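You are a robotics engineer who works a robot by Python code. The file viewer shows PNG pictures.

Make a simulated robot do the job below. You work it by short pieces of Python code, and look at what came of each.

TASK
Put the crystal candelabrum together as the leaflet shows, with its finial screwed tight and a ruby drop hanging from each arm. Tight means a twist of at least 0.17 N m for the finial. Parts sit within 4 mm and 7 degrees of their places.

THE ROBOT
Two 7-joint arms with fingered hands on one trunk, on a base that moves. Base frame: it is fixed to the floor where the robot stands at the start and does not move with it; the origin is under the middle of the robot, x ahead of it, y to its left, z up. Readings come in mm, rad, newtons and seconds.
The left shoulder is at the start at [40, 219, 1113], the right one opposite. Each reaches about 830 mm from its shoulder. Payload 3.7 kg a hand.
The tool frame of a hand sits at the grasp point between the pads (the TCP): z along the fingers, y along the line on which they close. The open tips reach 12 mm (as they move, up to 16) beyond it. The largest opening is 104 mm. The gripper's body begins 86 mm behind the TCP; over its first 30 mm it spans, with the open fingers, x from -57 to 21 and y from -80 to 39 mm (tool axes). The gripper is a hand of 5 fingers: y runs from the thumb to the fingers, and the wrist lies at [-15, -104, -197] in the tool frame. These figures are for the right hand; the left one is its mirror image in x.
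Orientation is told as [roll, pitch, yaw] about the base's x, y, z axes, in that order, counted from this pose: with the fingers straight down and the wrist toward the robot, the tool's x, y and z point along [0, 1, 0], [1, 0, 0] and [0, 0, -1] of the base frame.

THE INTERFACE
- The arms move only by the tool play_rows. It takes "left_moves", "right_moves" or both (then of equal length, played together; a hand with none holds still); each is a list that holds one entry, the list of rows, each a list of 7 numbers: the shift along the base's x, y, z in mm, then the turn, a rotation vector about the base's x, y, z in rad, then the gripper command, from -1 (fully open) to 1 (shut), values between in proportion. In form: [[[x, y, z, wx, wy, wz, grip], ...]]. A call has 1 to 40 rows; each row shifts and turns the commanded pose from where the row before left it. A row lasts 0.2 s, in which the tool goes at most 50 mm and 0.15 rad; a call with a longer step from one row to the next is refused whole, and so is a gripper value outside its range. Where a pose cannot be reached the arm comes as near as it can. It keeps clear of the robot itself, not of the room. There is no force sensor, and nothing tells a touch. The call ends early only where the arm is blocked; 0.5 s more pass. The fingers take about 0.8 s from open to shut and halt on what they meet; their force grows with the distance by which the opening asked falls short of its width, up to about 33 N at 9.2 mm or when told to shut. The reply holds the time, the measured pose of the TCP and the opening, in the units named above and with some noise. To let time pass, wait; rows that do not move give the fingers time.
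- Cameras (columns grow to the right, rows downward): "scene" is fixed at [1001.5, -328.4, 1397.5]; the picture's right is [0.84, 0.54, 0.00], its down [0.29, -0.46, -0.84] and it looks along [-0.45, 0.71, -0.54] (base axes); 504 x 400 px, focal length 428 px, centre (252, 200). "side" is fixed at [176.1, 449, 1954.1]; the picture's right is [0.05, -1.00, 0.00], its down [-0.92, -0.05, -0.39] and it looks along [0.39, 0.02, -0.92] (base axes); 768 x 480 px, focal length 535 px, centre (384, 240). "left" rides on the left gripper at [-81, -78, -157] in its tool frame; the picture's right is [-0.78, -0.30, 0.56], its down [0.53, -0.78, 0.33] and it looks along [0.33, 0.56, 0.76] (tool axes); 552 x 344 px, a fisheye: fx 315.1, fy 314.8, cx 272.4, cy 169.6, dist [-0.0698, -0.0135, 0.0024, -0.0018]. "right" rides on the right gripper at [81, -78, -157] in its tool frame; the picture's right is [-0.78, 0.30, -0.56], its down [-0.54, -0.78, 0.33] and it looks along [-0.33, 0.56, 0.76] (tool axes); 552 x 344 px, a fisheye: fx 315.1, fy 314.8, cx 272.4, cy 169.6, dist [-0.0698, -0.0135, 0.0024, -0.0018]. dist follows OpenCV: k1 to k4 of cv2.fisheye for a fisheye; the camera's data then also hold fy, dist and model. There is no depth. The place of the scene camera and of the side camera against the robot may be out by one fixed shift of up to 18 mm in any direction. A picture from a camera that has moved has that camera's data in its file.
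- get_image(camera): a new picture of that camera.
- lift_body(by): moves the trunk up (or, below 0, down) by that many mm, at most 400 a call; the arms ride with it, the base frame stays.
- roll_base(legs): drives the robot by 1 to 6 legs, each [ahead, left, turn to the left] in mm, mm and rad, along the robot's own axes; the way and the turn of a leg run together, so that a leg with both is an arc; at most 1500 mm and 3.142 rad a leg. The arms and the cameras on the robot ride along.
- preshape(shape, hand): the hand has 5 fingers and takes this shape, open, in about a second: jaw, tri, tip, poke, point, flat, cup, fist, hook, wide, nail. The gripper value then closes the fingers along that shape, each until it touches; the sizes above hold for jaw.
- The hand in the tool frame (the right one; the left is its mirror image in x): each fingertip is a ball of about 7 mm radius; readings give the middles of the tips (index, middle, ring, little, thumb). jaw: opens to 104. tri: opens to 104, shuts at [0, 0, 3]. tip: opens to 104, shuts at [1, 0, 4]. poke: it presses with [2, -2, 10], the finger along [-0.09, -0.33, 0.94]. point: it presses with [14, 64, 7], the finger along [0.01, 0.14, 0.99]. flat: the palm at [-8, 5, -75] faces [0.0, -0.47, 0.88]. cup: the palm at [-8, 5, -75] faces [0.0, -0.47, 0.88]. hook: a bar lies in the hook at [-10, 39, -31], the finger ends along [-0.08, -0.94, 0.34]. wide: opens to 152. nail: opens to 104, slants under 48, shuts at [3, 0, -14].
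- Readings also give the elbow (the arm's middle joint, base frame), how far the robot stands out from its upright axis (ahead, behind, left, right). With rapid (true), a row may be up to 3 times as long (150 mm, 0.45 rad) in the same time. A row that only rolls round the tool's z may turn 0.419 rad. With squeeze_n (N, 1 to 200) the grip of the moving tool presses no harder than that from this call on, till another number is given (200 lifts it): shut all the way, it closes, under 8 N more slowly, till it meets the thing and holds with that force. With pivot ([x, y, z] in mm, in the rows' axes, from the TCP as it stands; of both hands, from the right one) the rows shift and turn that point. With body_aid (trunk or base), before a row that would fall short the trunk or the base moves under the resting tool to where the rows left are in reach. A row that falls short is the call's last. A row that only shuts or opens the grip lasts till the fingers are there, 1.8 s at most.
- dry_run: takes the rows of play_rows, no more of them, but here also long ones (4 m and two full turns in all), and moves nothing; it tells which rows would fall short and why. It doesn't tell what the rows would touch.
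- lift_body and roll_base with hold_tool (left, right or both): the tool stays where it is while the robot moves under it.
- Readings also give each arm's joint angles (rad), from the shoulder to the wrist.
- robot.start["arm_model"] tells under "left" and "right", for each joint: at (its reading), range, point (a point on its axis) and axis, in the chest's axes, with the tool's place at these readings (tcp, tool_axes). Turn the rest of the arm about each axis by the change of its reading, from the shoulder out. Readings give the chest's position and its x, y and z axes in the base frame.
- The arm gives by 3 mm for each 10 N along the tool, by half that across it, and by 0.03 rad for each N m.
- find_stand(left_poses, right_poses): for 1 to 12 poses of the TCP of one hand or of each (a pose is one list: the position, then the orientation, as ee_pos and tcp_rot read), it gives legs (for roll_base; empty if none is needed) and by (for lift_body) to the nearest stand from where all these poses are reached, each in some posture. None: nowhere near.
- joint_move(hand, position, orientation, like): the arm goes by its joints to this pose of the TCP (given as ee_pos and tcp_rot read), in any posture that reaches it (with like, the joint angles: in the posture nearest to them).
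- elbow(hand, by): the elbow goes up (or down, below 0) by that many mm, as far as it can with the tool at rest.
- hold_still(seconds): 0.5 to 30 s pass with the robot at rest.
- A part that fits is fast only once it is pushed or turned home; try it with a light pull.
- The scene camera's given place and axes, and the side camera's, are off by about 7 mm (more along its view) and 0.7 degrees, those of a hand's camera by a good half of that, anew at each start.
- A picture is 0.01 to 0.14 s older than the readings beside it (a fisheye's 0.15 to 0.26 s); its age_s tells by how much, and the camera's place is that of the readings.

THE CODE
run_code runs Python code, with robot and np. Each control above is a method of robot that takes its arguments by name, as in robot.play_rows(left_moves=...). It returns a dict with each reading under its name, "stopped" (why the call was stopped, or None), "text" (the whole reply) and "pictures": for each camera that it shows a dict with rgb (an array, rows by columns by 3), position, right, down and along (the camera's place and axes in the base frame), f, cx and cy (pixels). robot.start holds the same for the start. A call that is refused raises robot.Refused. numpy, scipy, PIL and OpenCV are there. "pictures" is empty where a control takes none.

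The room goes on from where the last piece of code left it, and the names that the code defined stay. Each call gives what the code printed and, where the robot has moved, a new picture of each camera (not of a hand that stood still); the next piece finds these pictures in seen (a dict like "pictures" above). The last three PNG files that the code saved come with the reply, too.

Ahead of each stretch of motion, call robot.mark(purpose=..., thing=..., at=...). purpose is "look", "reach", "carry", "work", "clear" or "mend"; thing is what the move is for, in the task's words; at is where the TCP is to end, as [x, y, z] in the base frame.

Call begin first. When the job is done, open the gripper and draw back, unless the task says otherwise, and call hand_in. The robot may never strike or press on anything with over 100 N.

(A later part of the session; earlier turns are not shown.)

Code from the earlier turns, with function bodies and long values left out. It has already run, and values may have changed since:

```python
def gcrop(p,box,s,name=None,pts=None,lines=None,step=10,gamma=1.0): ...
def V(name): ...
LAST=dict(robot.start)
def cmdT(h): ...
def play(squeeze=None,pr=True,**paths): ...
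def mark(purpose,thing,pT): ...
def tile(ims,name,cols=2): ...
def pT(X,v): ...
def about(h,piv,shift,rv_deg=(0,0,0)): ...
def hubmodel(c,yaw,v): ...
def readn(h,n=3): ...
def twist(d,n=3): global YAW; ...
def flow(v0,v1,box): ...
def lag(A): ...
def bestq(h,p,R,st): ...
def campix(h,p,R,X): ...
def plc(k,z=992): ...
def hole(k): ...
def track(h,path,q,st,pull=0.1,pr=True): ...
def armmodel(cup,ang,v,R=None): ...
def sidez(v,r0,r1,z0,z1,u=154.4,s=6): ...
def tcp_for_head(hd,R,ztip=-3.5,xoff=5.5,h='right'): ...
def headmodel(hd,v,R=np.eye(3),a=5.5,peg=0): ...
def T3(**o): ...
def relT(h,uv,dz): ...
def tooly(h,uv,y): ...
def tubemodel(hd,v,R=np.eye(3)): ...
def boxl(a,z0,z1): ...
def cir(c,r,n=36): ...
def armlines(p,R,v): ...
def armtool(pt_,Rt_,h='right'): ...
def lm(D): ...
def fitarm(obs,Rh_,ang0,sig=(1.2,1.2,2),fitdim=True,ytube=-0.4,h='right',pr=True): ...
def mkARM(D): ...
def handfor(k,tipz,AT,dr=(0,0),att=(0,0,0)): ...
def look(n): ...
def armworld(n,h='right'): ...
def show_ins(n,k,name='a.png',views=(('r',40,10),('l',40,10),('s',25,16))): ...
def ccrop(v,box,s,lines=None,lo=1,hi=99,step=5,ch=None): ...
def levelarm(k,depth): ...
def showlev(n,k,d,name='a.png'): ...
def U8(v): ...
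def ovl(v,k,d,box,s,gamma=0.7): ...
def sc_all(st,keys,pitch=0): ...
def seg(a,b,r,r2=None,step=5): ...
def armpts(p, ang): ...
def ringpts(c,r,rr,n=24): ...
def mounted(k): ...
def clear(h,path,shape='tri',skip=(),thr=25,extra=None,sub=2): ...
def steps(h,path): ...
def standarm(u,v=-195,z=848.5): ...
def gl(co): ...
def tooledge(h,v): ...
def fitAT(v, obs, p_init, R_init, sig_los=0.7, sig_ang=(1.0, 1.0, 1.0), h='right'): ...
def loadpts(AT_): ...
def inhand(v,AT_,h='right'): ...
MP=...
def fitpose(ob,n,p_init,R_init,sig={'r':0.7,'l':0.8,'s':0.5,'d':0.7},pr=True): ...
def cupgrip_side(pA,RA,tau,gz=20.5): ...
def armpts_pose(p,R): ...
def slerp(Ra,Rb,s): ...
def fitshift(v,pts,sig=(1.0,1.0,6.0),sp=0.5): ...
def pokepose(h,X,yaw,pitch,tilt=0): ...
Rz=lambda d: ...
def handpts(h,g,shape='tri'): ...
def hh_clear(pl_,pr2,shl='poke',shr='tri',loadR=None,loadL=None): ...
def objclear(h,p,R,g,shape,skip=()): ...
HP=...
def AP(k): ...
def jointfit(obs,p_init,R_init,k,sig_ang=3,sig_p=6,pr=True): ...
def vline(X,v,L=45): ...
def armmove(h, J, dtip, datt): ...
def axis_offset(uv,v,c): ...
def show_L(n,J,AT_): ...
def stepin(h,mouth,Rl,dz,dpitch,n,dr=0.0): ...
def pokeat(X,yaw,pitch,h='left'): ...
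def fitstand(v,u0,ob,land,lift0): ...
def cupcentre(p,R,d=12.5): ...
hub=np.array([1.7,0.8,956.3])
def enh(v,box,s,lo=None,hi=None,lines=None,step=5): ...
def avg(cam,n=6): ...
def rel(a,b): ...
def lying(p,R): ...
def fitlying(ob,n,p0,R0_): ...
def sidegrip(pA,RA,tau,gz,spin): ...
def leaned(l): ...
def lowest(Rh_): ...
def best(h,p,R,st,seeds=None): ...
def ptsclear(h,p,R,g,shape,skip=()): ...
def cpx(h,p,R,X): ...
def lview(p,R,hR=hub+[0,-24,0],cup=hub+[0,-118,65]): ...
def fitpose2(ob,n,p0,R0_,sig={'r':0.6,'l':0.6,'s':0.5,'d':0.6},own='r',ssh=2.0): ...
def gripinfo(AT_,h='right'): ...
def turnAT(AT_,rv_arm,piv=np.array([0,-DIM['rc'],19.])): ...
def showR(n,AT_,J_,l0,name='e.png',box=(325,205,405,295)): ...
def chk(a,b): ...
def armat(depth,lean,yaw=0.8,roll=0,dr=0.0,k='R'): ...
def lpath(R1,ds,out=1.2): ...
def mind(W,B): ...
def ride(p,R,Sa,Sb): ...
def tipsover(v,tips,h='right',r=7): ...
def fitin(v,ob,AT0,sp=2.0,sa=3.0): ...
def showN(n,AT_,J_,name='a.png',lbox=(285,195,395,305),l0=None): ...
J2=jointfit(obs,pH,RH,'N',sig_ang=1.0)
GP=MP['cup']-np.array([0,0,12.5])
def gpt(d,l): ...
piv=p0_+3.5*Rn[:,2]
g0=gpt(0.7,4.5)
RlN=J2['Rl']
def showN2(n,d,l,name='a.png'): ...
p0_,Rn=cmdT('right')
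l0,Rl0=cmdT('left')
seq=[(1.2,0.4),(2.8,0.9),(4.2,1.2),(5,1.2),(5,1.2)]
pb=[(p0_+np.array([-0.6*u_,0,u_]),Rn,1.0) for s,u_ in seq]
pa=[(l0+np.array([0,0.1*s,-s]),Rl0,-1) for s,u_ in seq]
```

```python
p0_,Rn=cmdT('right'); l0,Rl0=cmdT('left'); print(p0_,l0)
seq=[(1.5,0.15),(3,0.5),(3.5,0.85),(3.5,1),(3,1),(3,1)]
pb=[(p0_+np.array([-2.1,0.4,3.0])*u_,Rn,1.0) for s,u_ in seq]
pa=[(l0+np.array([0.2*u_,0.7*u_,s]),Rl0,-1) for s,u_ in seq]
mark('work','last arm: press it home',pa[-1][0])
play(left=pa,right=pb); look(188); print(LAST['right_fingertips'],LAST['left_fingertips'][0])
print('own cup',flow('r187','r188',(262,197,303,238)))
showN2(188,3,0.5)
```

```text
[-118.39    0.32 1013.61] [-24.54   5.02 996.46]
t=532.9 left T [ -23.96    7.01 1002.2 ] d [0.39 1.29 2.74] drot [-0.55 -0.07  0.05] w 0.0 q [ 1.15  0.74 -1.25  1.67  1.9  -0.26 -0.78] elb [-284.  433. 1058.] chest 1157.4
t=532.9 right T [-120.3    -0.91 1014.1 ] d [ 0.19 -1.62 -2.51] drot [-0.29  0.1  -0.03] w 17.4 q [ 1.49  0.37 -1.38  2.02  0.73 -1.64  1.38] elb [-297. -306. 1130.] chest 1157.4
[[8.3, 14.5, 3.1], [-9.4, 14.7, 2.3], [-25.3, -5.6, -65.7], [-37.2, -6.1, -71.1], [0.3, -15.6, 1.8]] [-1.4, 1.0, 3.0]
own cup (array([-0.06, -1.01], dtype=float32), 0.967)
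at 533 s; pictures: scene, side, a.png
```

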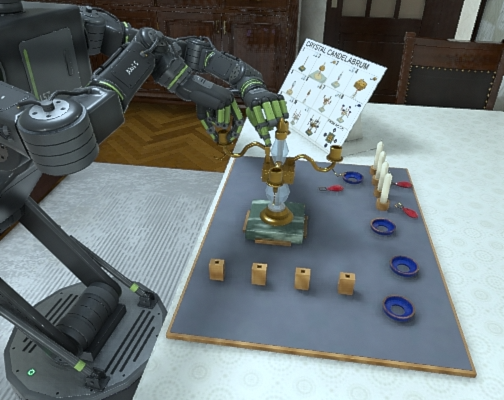

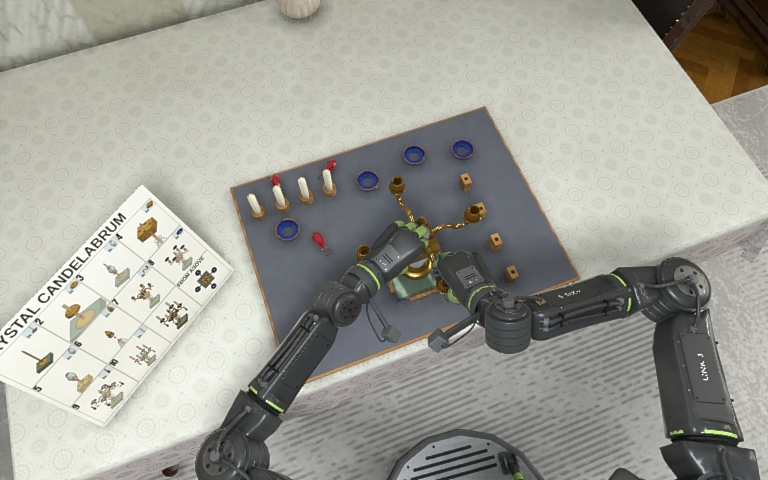

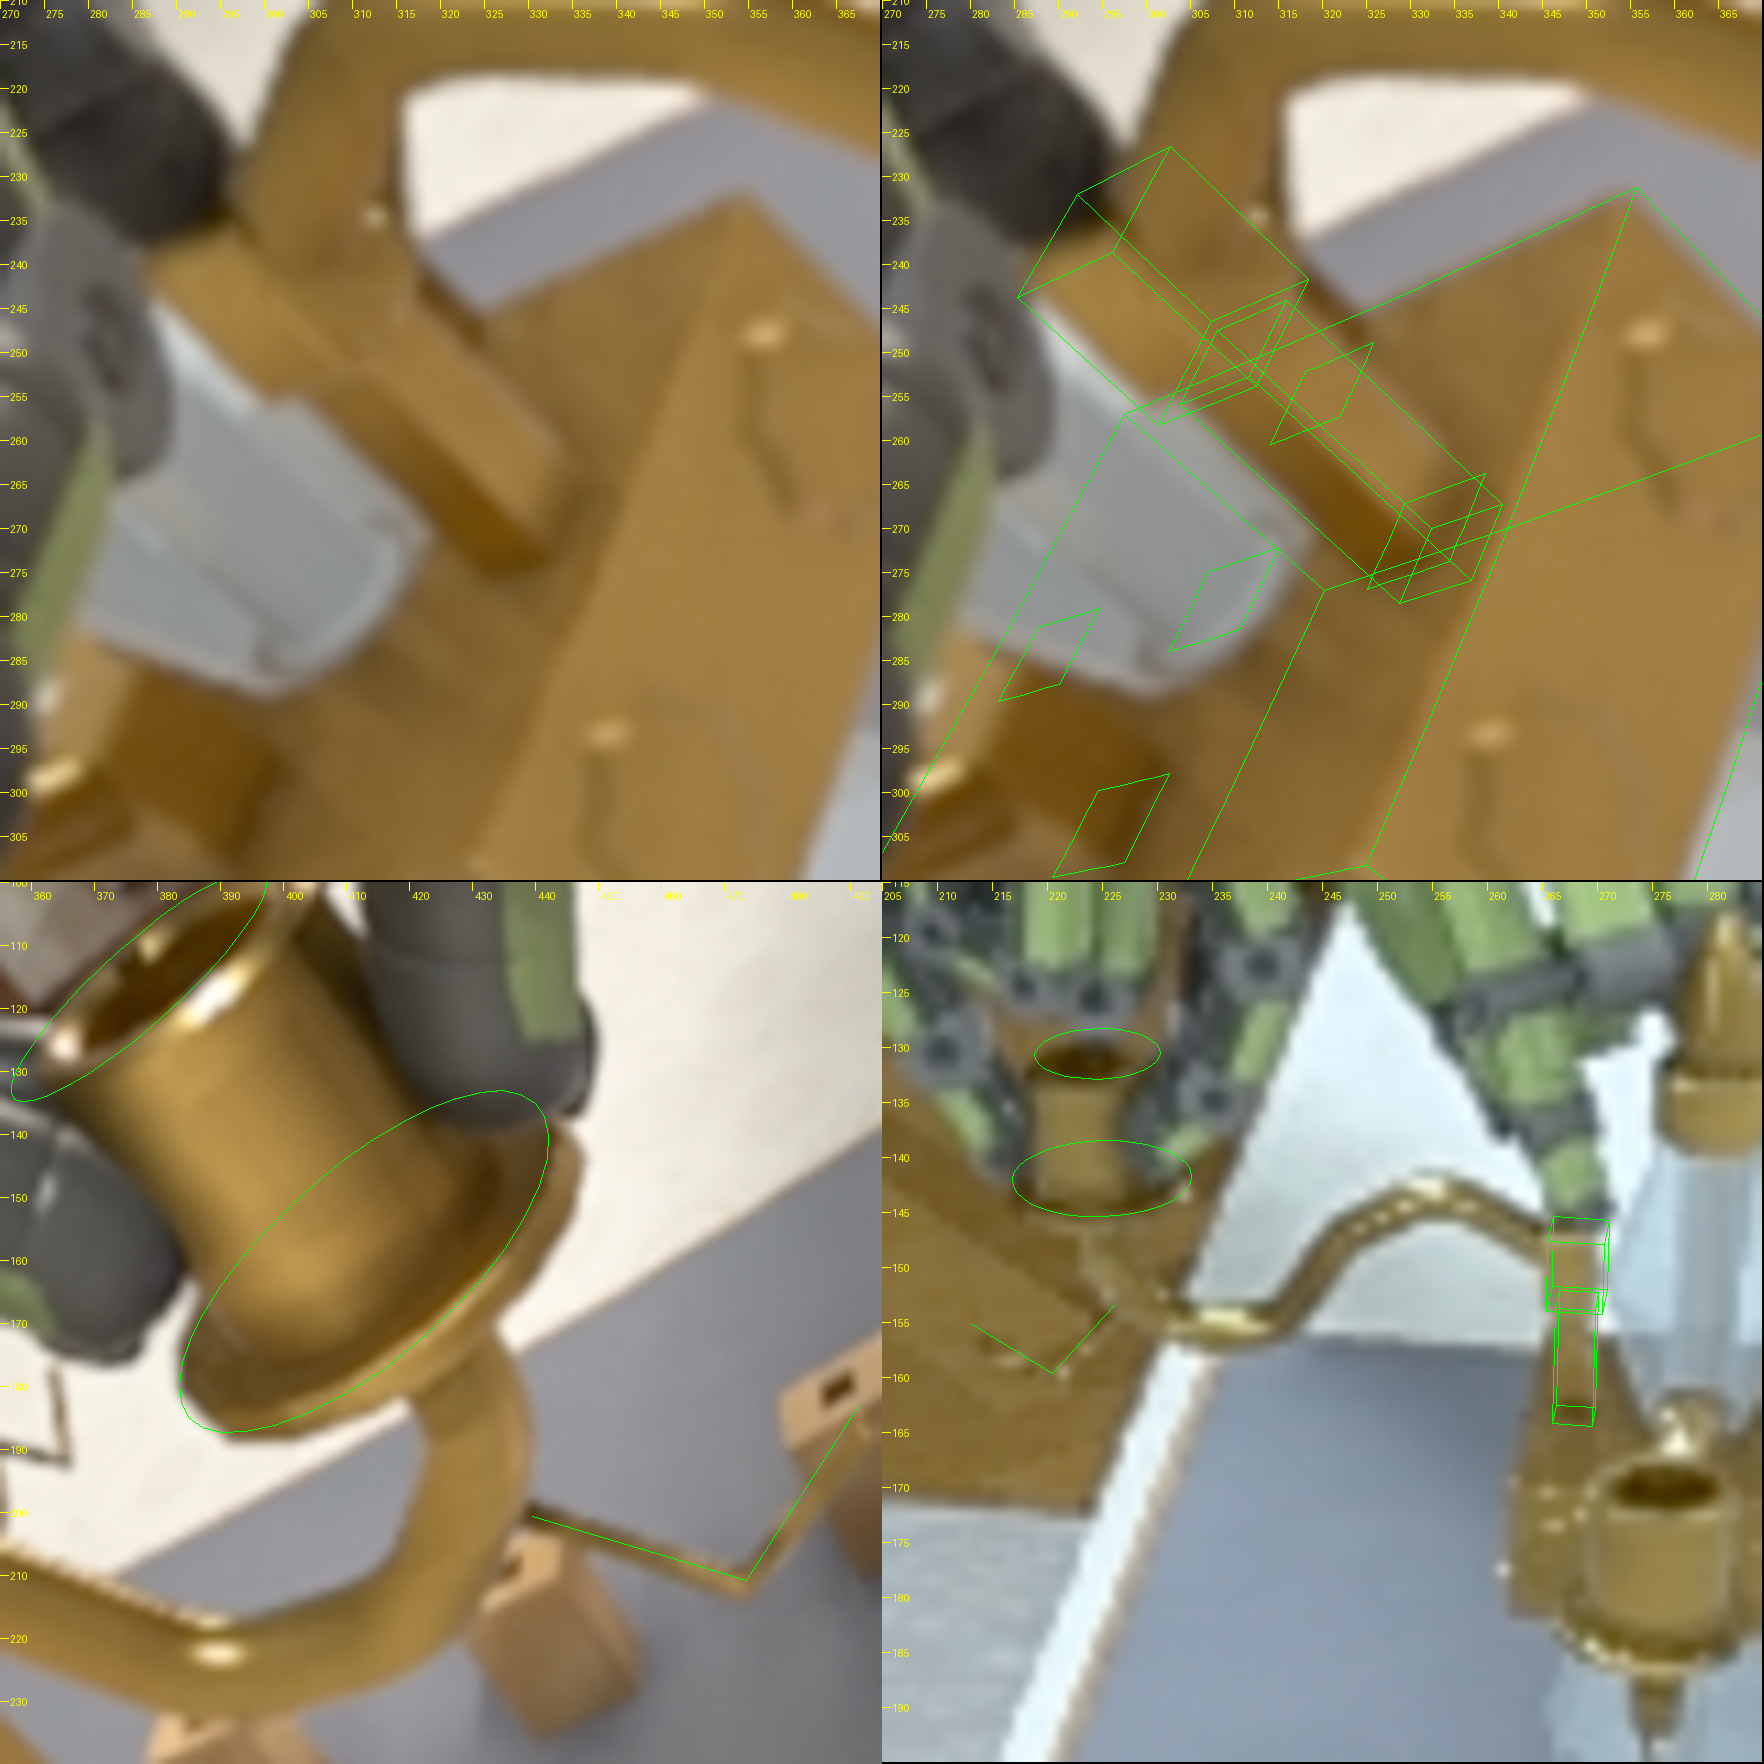

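```python
pH,RH=armat(1.7,2.7,k='N')
sr=fitshift('r188',[(hub+Rz(0.8)@np.array([-33.3,33.3,0]),(225.5,151.5))],sig=(2,2,2))[0]
ims=[gcrop(V('r188'),(215,115,305,205),9.8,gamma=0.7,step=5),gcrop(V('r188'),(215,115,305,205),9.8,gamma=0.7,step=5,lines=armlines(pH+sr,RH,'r188')+hubmodel(hub+sr,0.8,'r188')),gcrop(V('r188'),(205,190,305,290),8.8,gamma=0.7,step=5,lines=armlines(pH+sr,RH,'r188')),enh('l188',(280,225,340,285),14.6)]
tile(ims,'b.png',2); print(sr)
for v,s_ in (('l188',0),('r188',sr)): print(v,{k:np.round(pT(pH+s_+RH@MP[k],v),1).tolist() for k in ('h0','h1','tip','cup','fl','ht','hb')},{k:np.round(pT(hub+s_+Rz(0.8)@np.array(HP[k],float),v),1).tolist() for k in ('hN','cNL','cNR','bNL','bNR')})
for sx in (-1,1):
  for sy in (-1,1): print(sx,sy,[np.round(pT(pH+RH@np.array([sx*w_,sy*w_,z]),'l188'),1).tolist() for w_,z in ((5.25,-1.2),(5.25,-15.3),(3.6,-38.5))],[np.round(pT(pH+sr+RH@np.array([sx*w_,sy*w_,z]),'r188'),1).tolist() for w_,z in ((5.25,-1.2),(5.25,-15.3),(3.6,-38.5))])
```

```text
[-0.9  -3.7  -0.01]
l188 {'h0': [295.5, 234.5], 'h1': [309.8, 248.8], 'tip': [333.4, 271.9], 'cup': [384.8, 116.7], 'fl': [417.8, 161.1], 'ht': [494.3, 187.8], 'hb': [475.5, 214.3]} {'hN': [331.9, 270.4], 'cNL': [325.1, 308.4], 'cNR': [355.8, 231.3], 'bNL': [354.6, 331.3], 'bNR': [379.4, 255.7]}
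r188 {'h0': [281.3, 145.4], 'h1': [271.6, 153.1], 'tip': [255.8, 165.5], 'cup': [282.5, 222.3], 'fl': [258.1, 234.6], 'ht': [221.9, 278.7], 'hb': [222.0, 262.5]} {'hN': [256.8, 164.7], 'cNL': [224.5, 151.4], 'cNR': [282.4, 191.5], 'bNL': [208.9, 167.3], 'bNR': [263.9, 203.8]}
-1 -1 [[297.8, 238.0], [312.6, 252.6], [333.9, 273.1]] [[275.3, 146.0], [265.6, 153.8], [252.9, 165.2]]
-1 1 [[286.9, 242.5], [301.4, 256.6], [326.2, 275.4]] [[278.0, 138.0], [268.4, 145.8], [254.9, 159.9]]
1 -1 [[304.1, 226.5], [318.2, 240.9], [337.3, 265.1]] [[284.7, 153.0], [274.8, 160.4], [259.0, 169.5]]
1 1 [[293.3, 231.3], [307.3, 245.2], [329.6, 267.5]] [[287.1, 144.9], [277.4, 152.4], [260.9, 164.1]]
at 533 s; pictures: b.png
```

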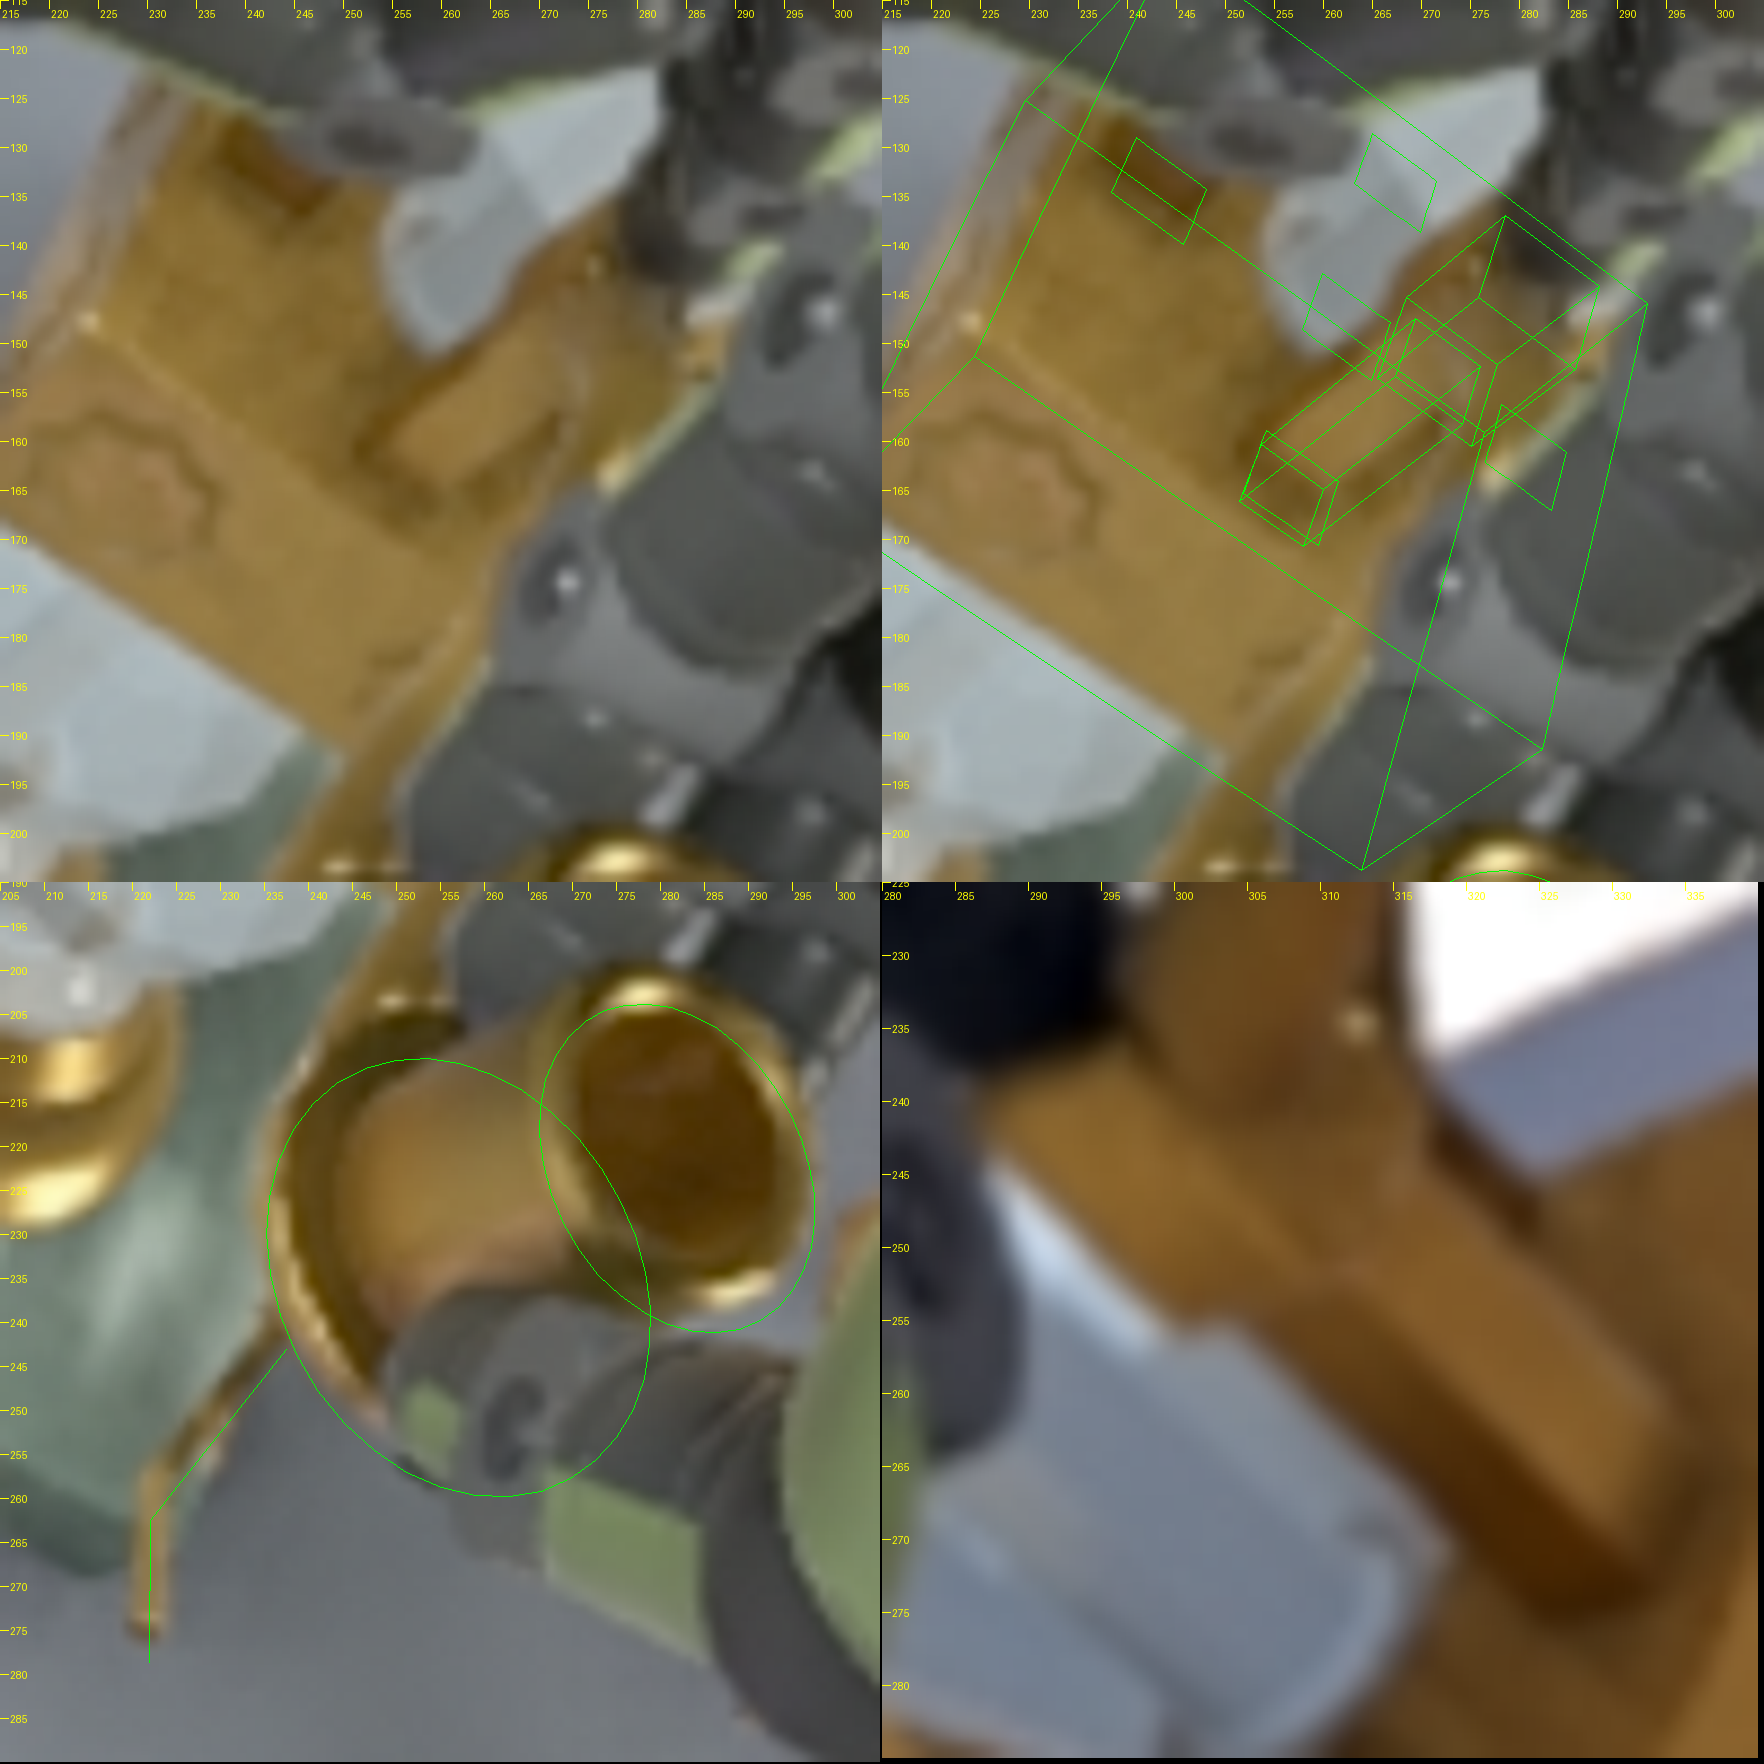

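```python
p0_,Rn=cmdT('right'); l0,Rl0=cmdT('left')
top=hub+np.array([-25.5,0,38.])
seq=[(-1.2,0.8,1.0),(-2.2,1.6,2.5),(-1.8,2.4,3.5),(-0.8,1.2,1.5),(-1.2,-1.2,-1.5),(-1.8,-2.4,-3.5),(-1.0,-1.4,-2),(0,0,0),(0,0,0)]
pb=[about('right',top,(du,dv,-0.3),(ro,0,0))[:2]+(1.0,) for du,dv,ro in seq]
pa=[(l0+np.array([0,0,-1.5*min(1,(i+1)/2)]),Rl0,-1) for i in range(len(seq))]
print([np.round(p[0]-p0_,1) for p in pb])
mark('work','last arm: press it home',pa[-1][0])
play(left=pa,right=pb); look(189); print(LAST['right_fingertips'],LAST['left_fingertips'][0])
print('own cup',flow('r188','r189',(262,197,303,238)))
showN2(189,5,0.5)
```

```text
[array([-1.2,  0.4, -0.3]), array([-2.2,  0.6, -0.3]), array([-1.8,  1. , -0.3]), array([-0.8,  0.6, -0.3]), array([-1.2, -0.6, -0.3]), array([-1.8, -1. , -0.3]), array([-1. , -0.6, -0.3]), array([ 0. ,  0. , -0.3]), array([ 0. ,  0. , -0.3])]
t=535.2 left T [ -24.44    4.26 1004.1 ] d [-0.1  -1.45  6.14] drot [-0.89 -0.34  0.03] w 0.0 q [ 1.15  0.74 -1.24  1.67  1.9  -0.26 -0.78] elb [-284.  433. 1058.] chest 1159.3
t=535.2 right T [-120.19   -0.19 1014.4 ] d [ 0.3  -0.9  -1.91] drot [-0.3   0.21 -0.14] w 17.4 q [ 1.48  0.37 -1.37  2.01  0.73 -1.64  1.37] elb [-297. -306. 1130.] chest 1159.3
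[[8.3, 14.5, 3.1], [-9.2, 14.5, 3.3], [-25.3, -5.6, -65.7], [-37.2, -6.1, -71.1], [-0.2, -14.9, 2.5]] [-3.5, -2.7, 2.6]
own cup (array([-0.57, -1.1 ], dtype=float32), 0.967)
at 535 s; pictures: scene, side, a.png
```

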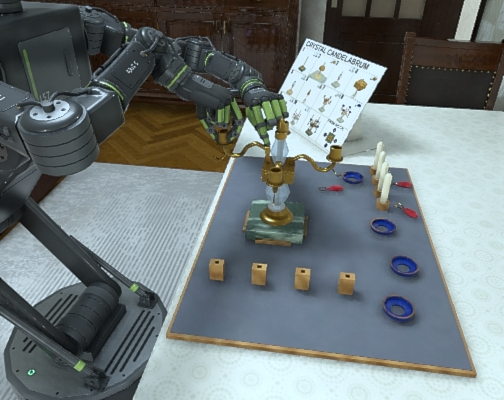

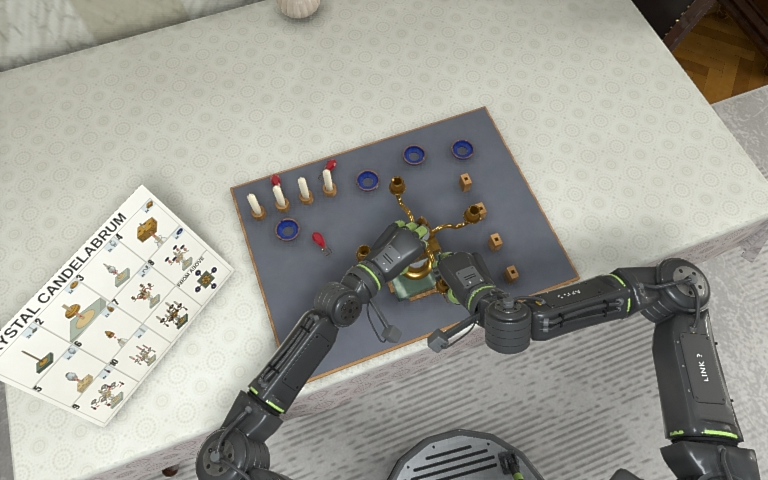

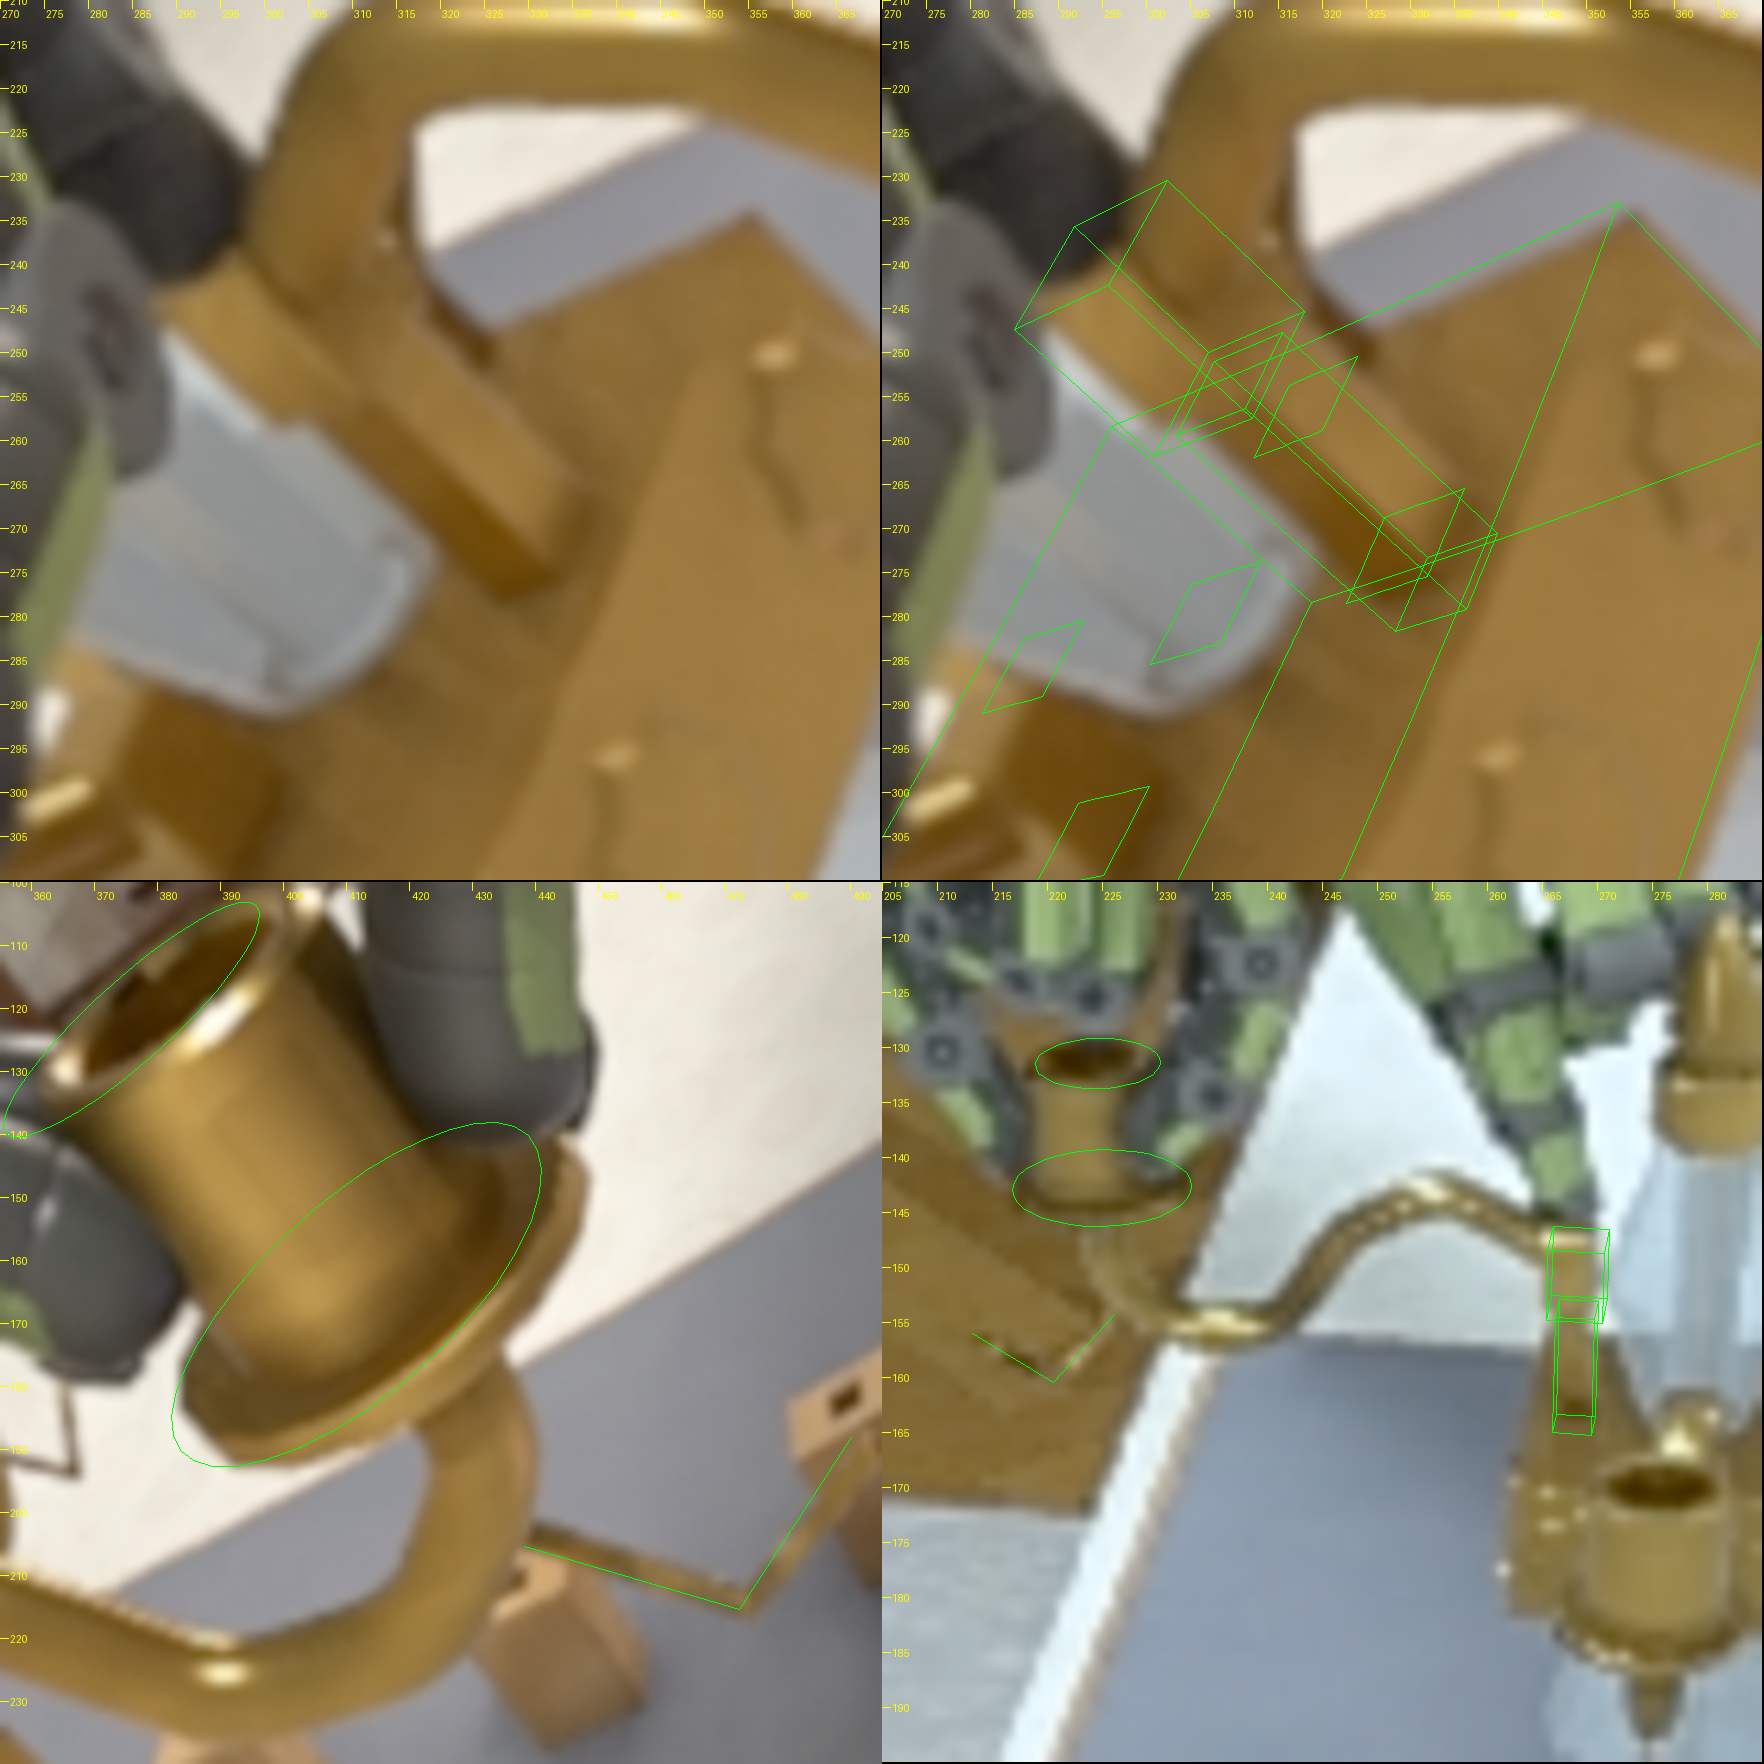

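```python
tile([gcrop(V('l161'),(300,215,380,305),8,gamma=0.7,step=5),gcrop(V('l162'),(275,205,355,295),8,gamma=0.7,step=5),gcrop(V('l163'),(275,205,355,295),8,gamma=0.7,step=5),gcrop(V('d181'),(350,170,490,275),6,gamma=0.7,lines=hubmodel(hub,0.8,'d181')+sum([armlines(*armat(25.1,0.5,k=k),'d181') for k in 'RFL'],[])),gcrop(V('r170'),(205,0,345,120),6,gamma=0.7,lines=hubmodel(hub,0.8,'r170')+sum([armlines(*armat(25.1,0.5,k=k),'r170') for k in 'RFL'],[])),gcrop(V('r184'),(150,35,310,195),4.5,gamma=0.7,lines=hubmodel(hub+J2['sh']['r184'],0.8,'r184')+sum([armlines(armat(25.1,0.5,k=k)[0]+J2['sh']['r184'],armat(25.1,0.5,k=k)[1],'r184') for k in 'RFL'],[]))],'a.png',3)
```

```text
at 535 s; pictures: none, as the robot has not moved
```

View /workdir/runs/start0/a.png

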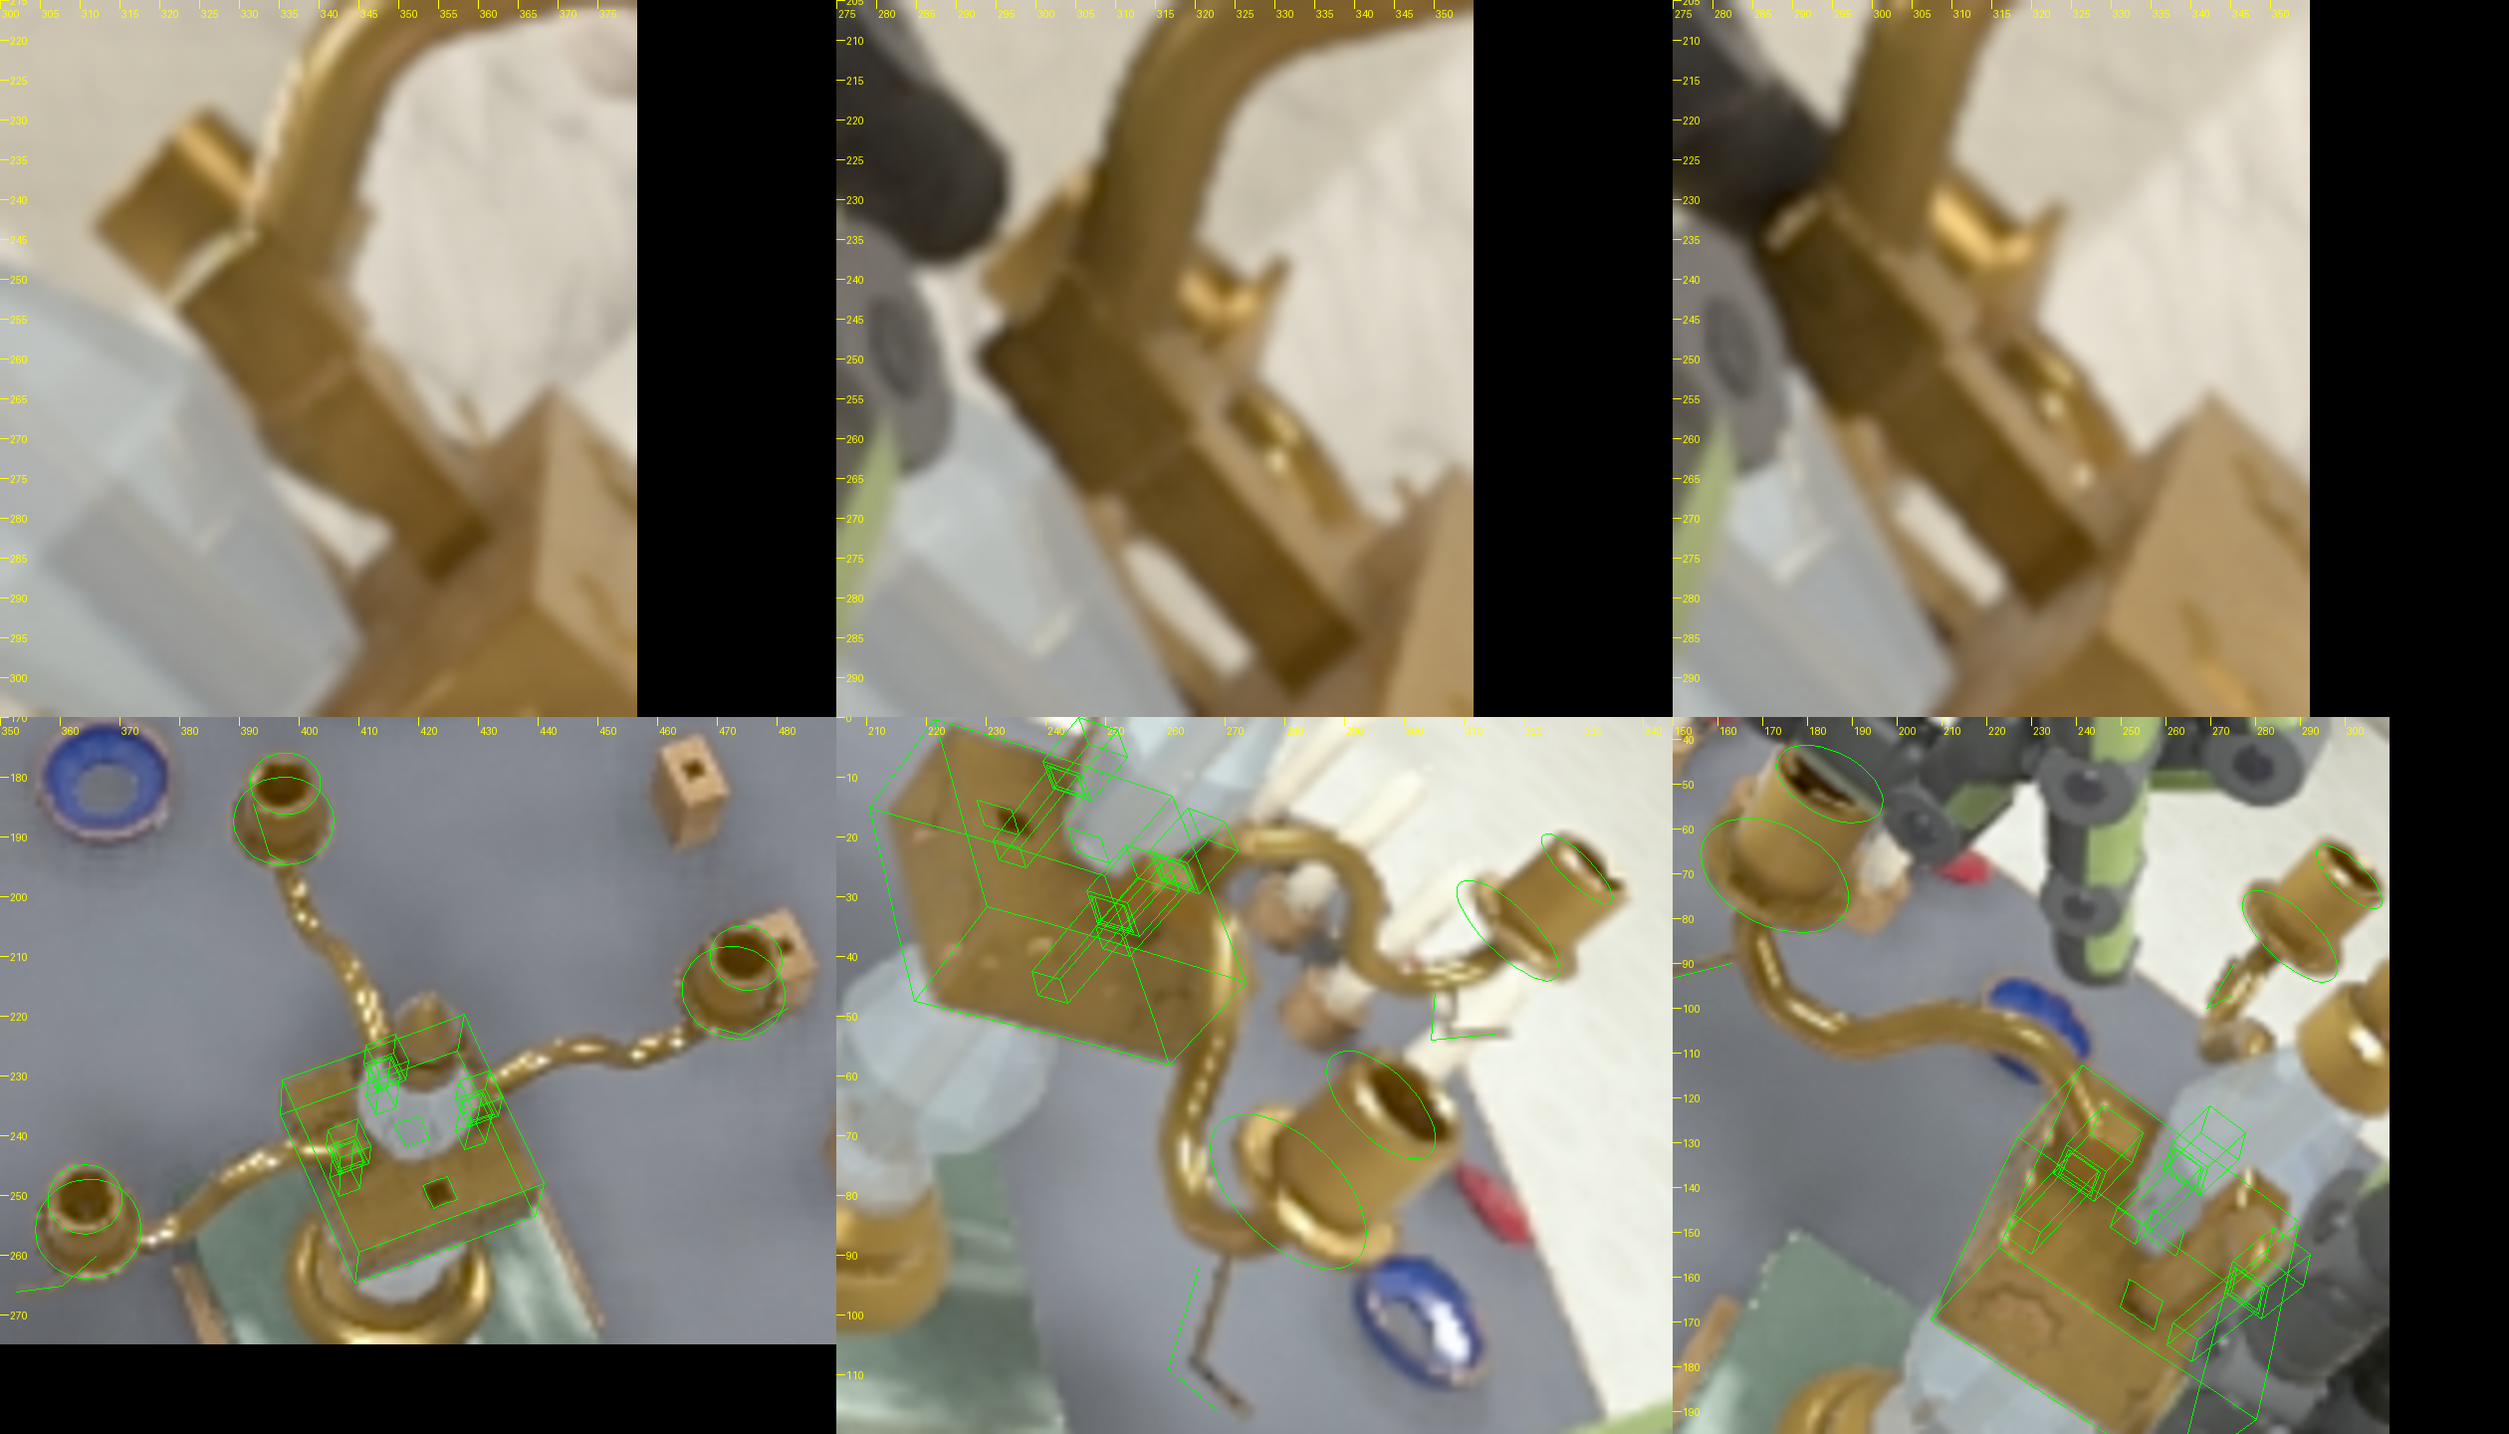

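```python
p0_,Rn=cmdT('right'); l0,Rl0=cmdT('left'); piv=p0_+3.5*Rn[:,2]
pa=[(l0+np.array([0,0.3,s]),Rl0,-1) for s in (2.5,5.5,8,8.5,8.5,8.5,8.5)]
pb=[about('right',piv,(-0.8*s,0.3*s,0),np.array([0,0.7,0.5])*s)[:2]+(1.0,) for s in (0,0,0.2,0.6,1,1,1)]
mark('mend','last arm: let its peg find the hole',pb[-1][0])
play(left=pa,right=pb); look(190); print(LAST['right_fingertips'],LAST['left_fingertips'][0])
print('own cup',flow('r189','r190',(262,197,303,238)))
tile([gcrop(V('l190'),(275,220,365,310),9.8,gamma=0.7,step=5),gcrop(V('r190'),(225,125,295,195),12.6,gamma=0.7,step=5),enh('l190',(315,255,355,295),22),enh('r190',(240,145,275,180),25)],'a.png',2)
```

```text
t=537.6 left T [ -22.89    7.18 1008.  ] d [1.45 1.16 1.54] drot [-0.27  0.01  0.16] w 0.0 q [ 1.17  0.75 -1.26  1.68  1.88 -0.26 -0.74] elb [-283.  436. 1062.] chest 1158.5
t=537.6 right T [-120.24    0.17 1014.5 ] d [ 1.   -0.84 -1.81] drot [-0.03 -0.02 -0.18] w 17.5 q [ 1.48  0.37 -1.36  2.02  0.74 -1.64  1.37] elb [-299. -304. 1127.] chest 1158.5
[[8.3, 14.5, 3.1], [-9.2, 14.5, 3.3], [-25.3, -5.6, -65.7], [-37.2, -6.1, -71.1], [-0.2, -14.9, 2.5]] [-2.4, 2.0, 4.6]
own cup (array([-0.24,  0.07], dtype=float32), 0.984)
at 538 s; pictures: scene, side, a.png
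```

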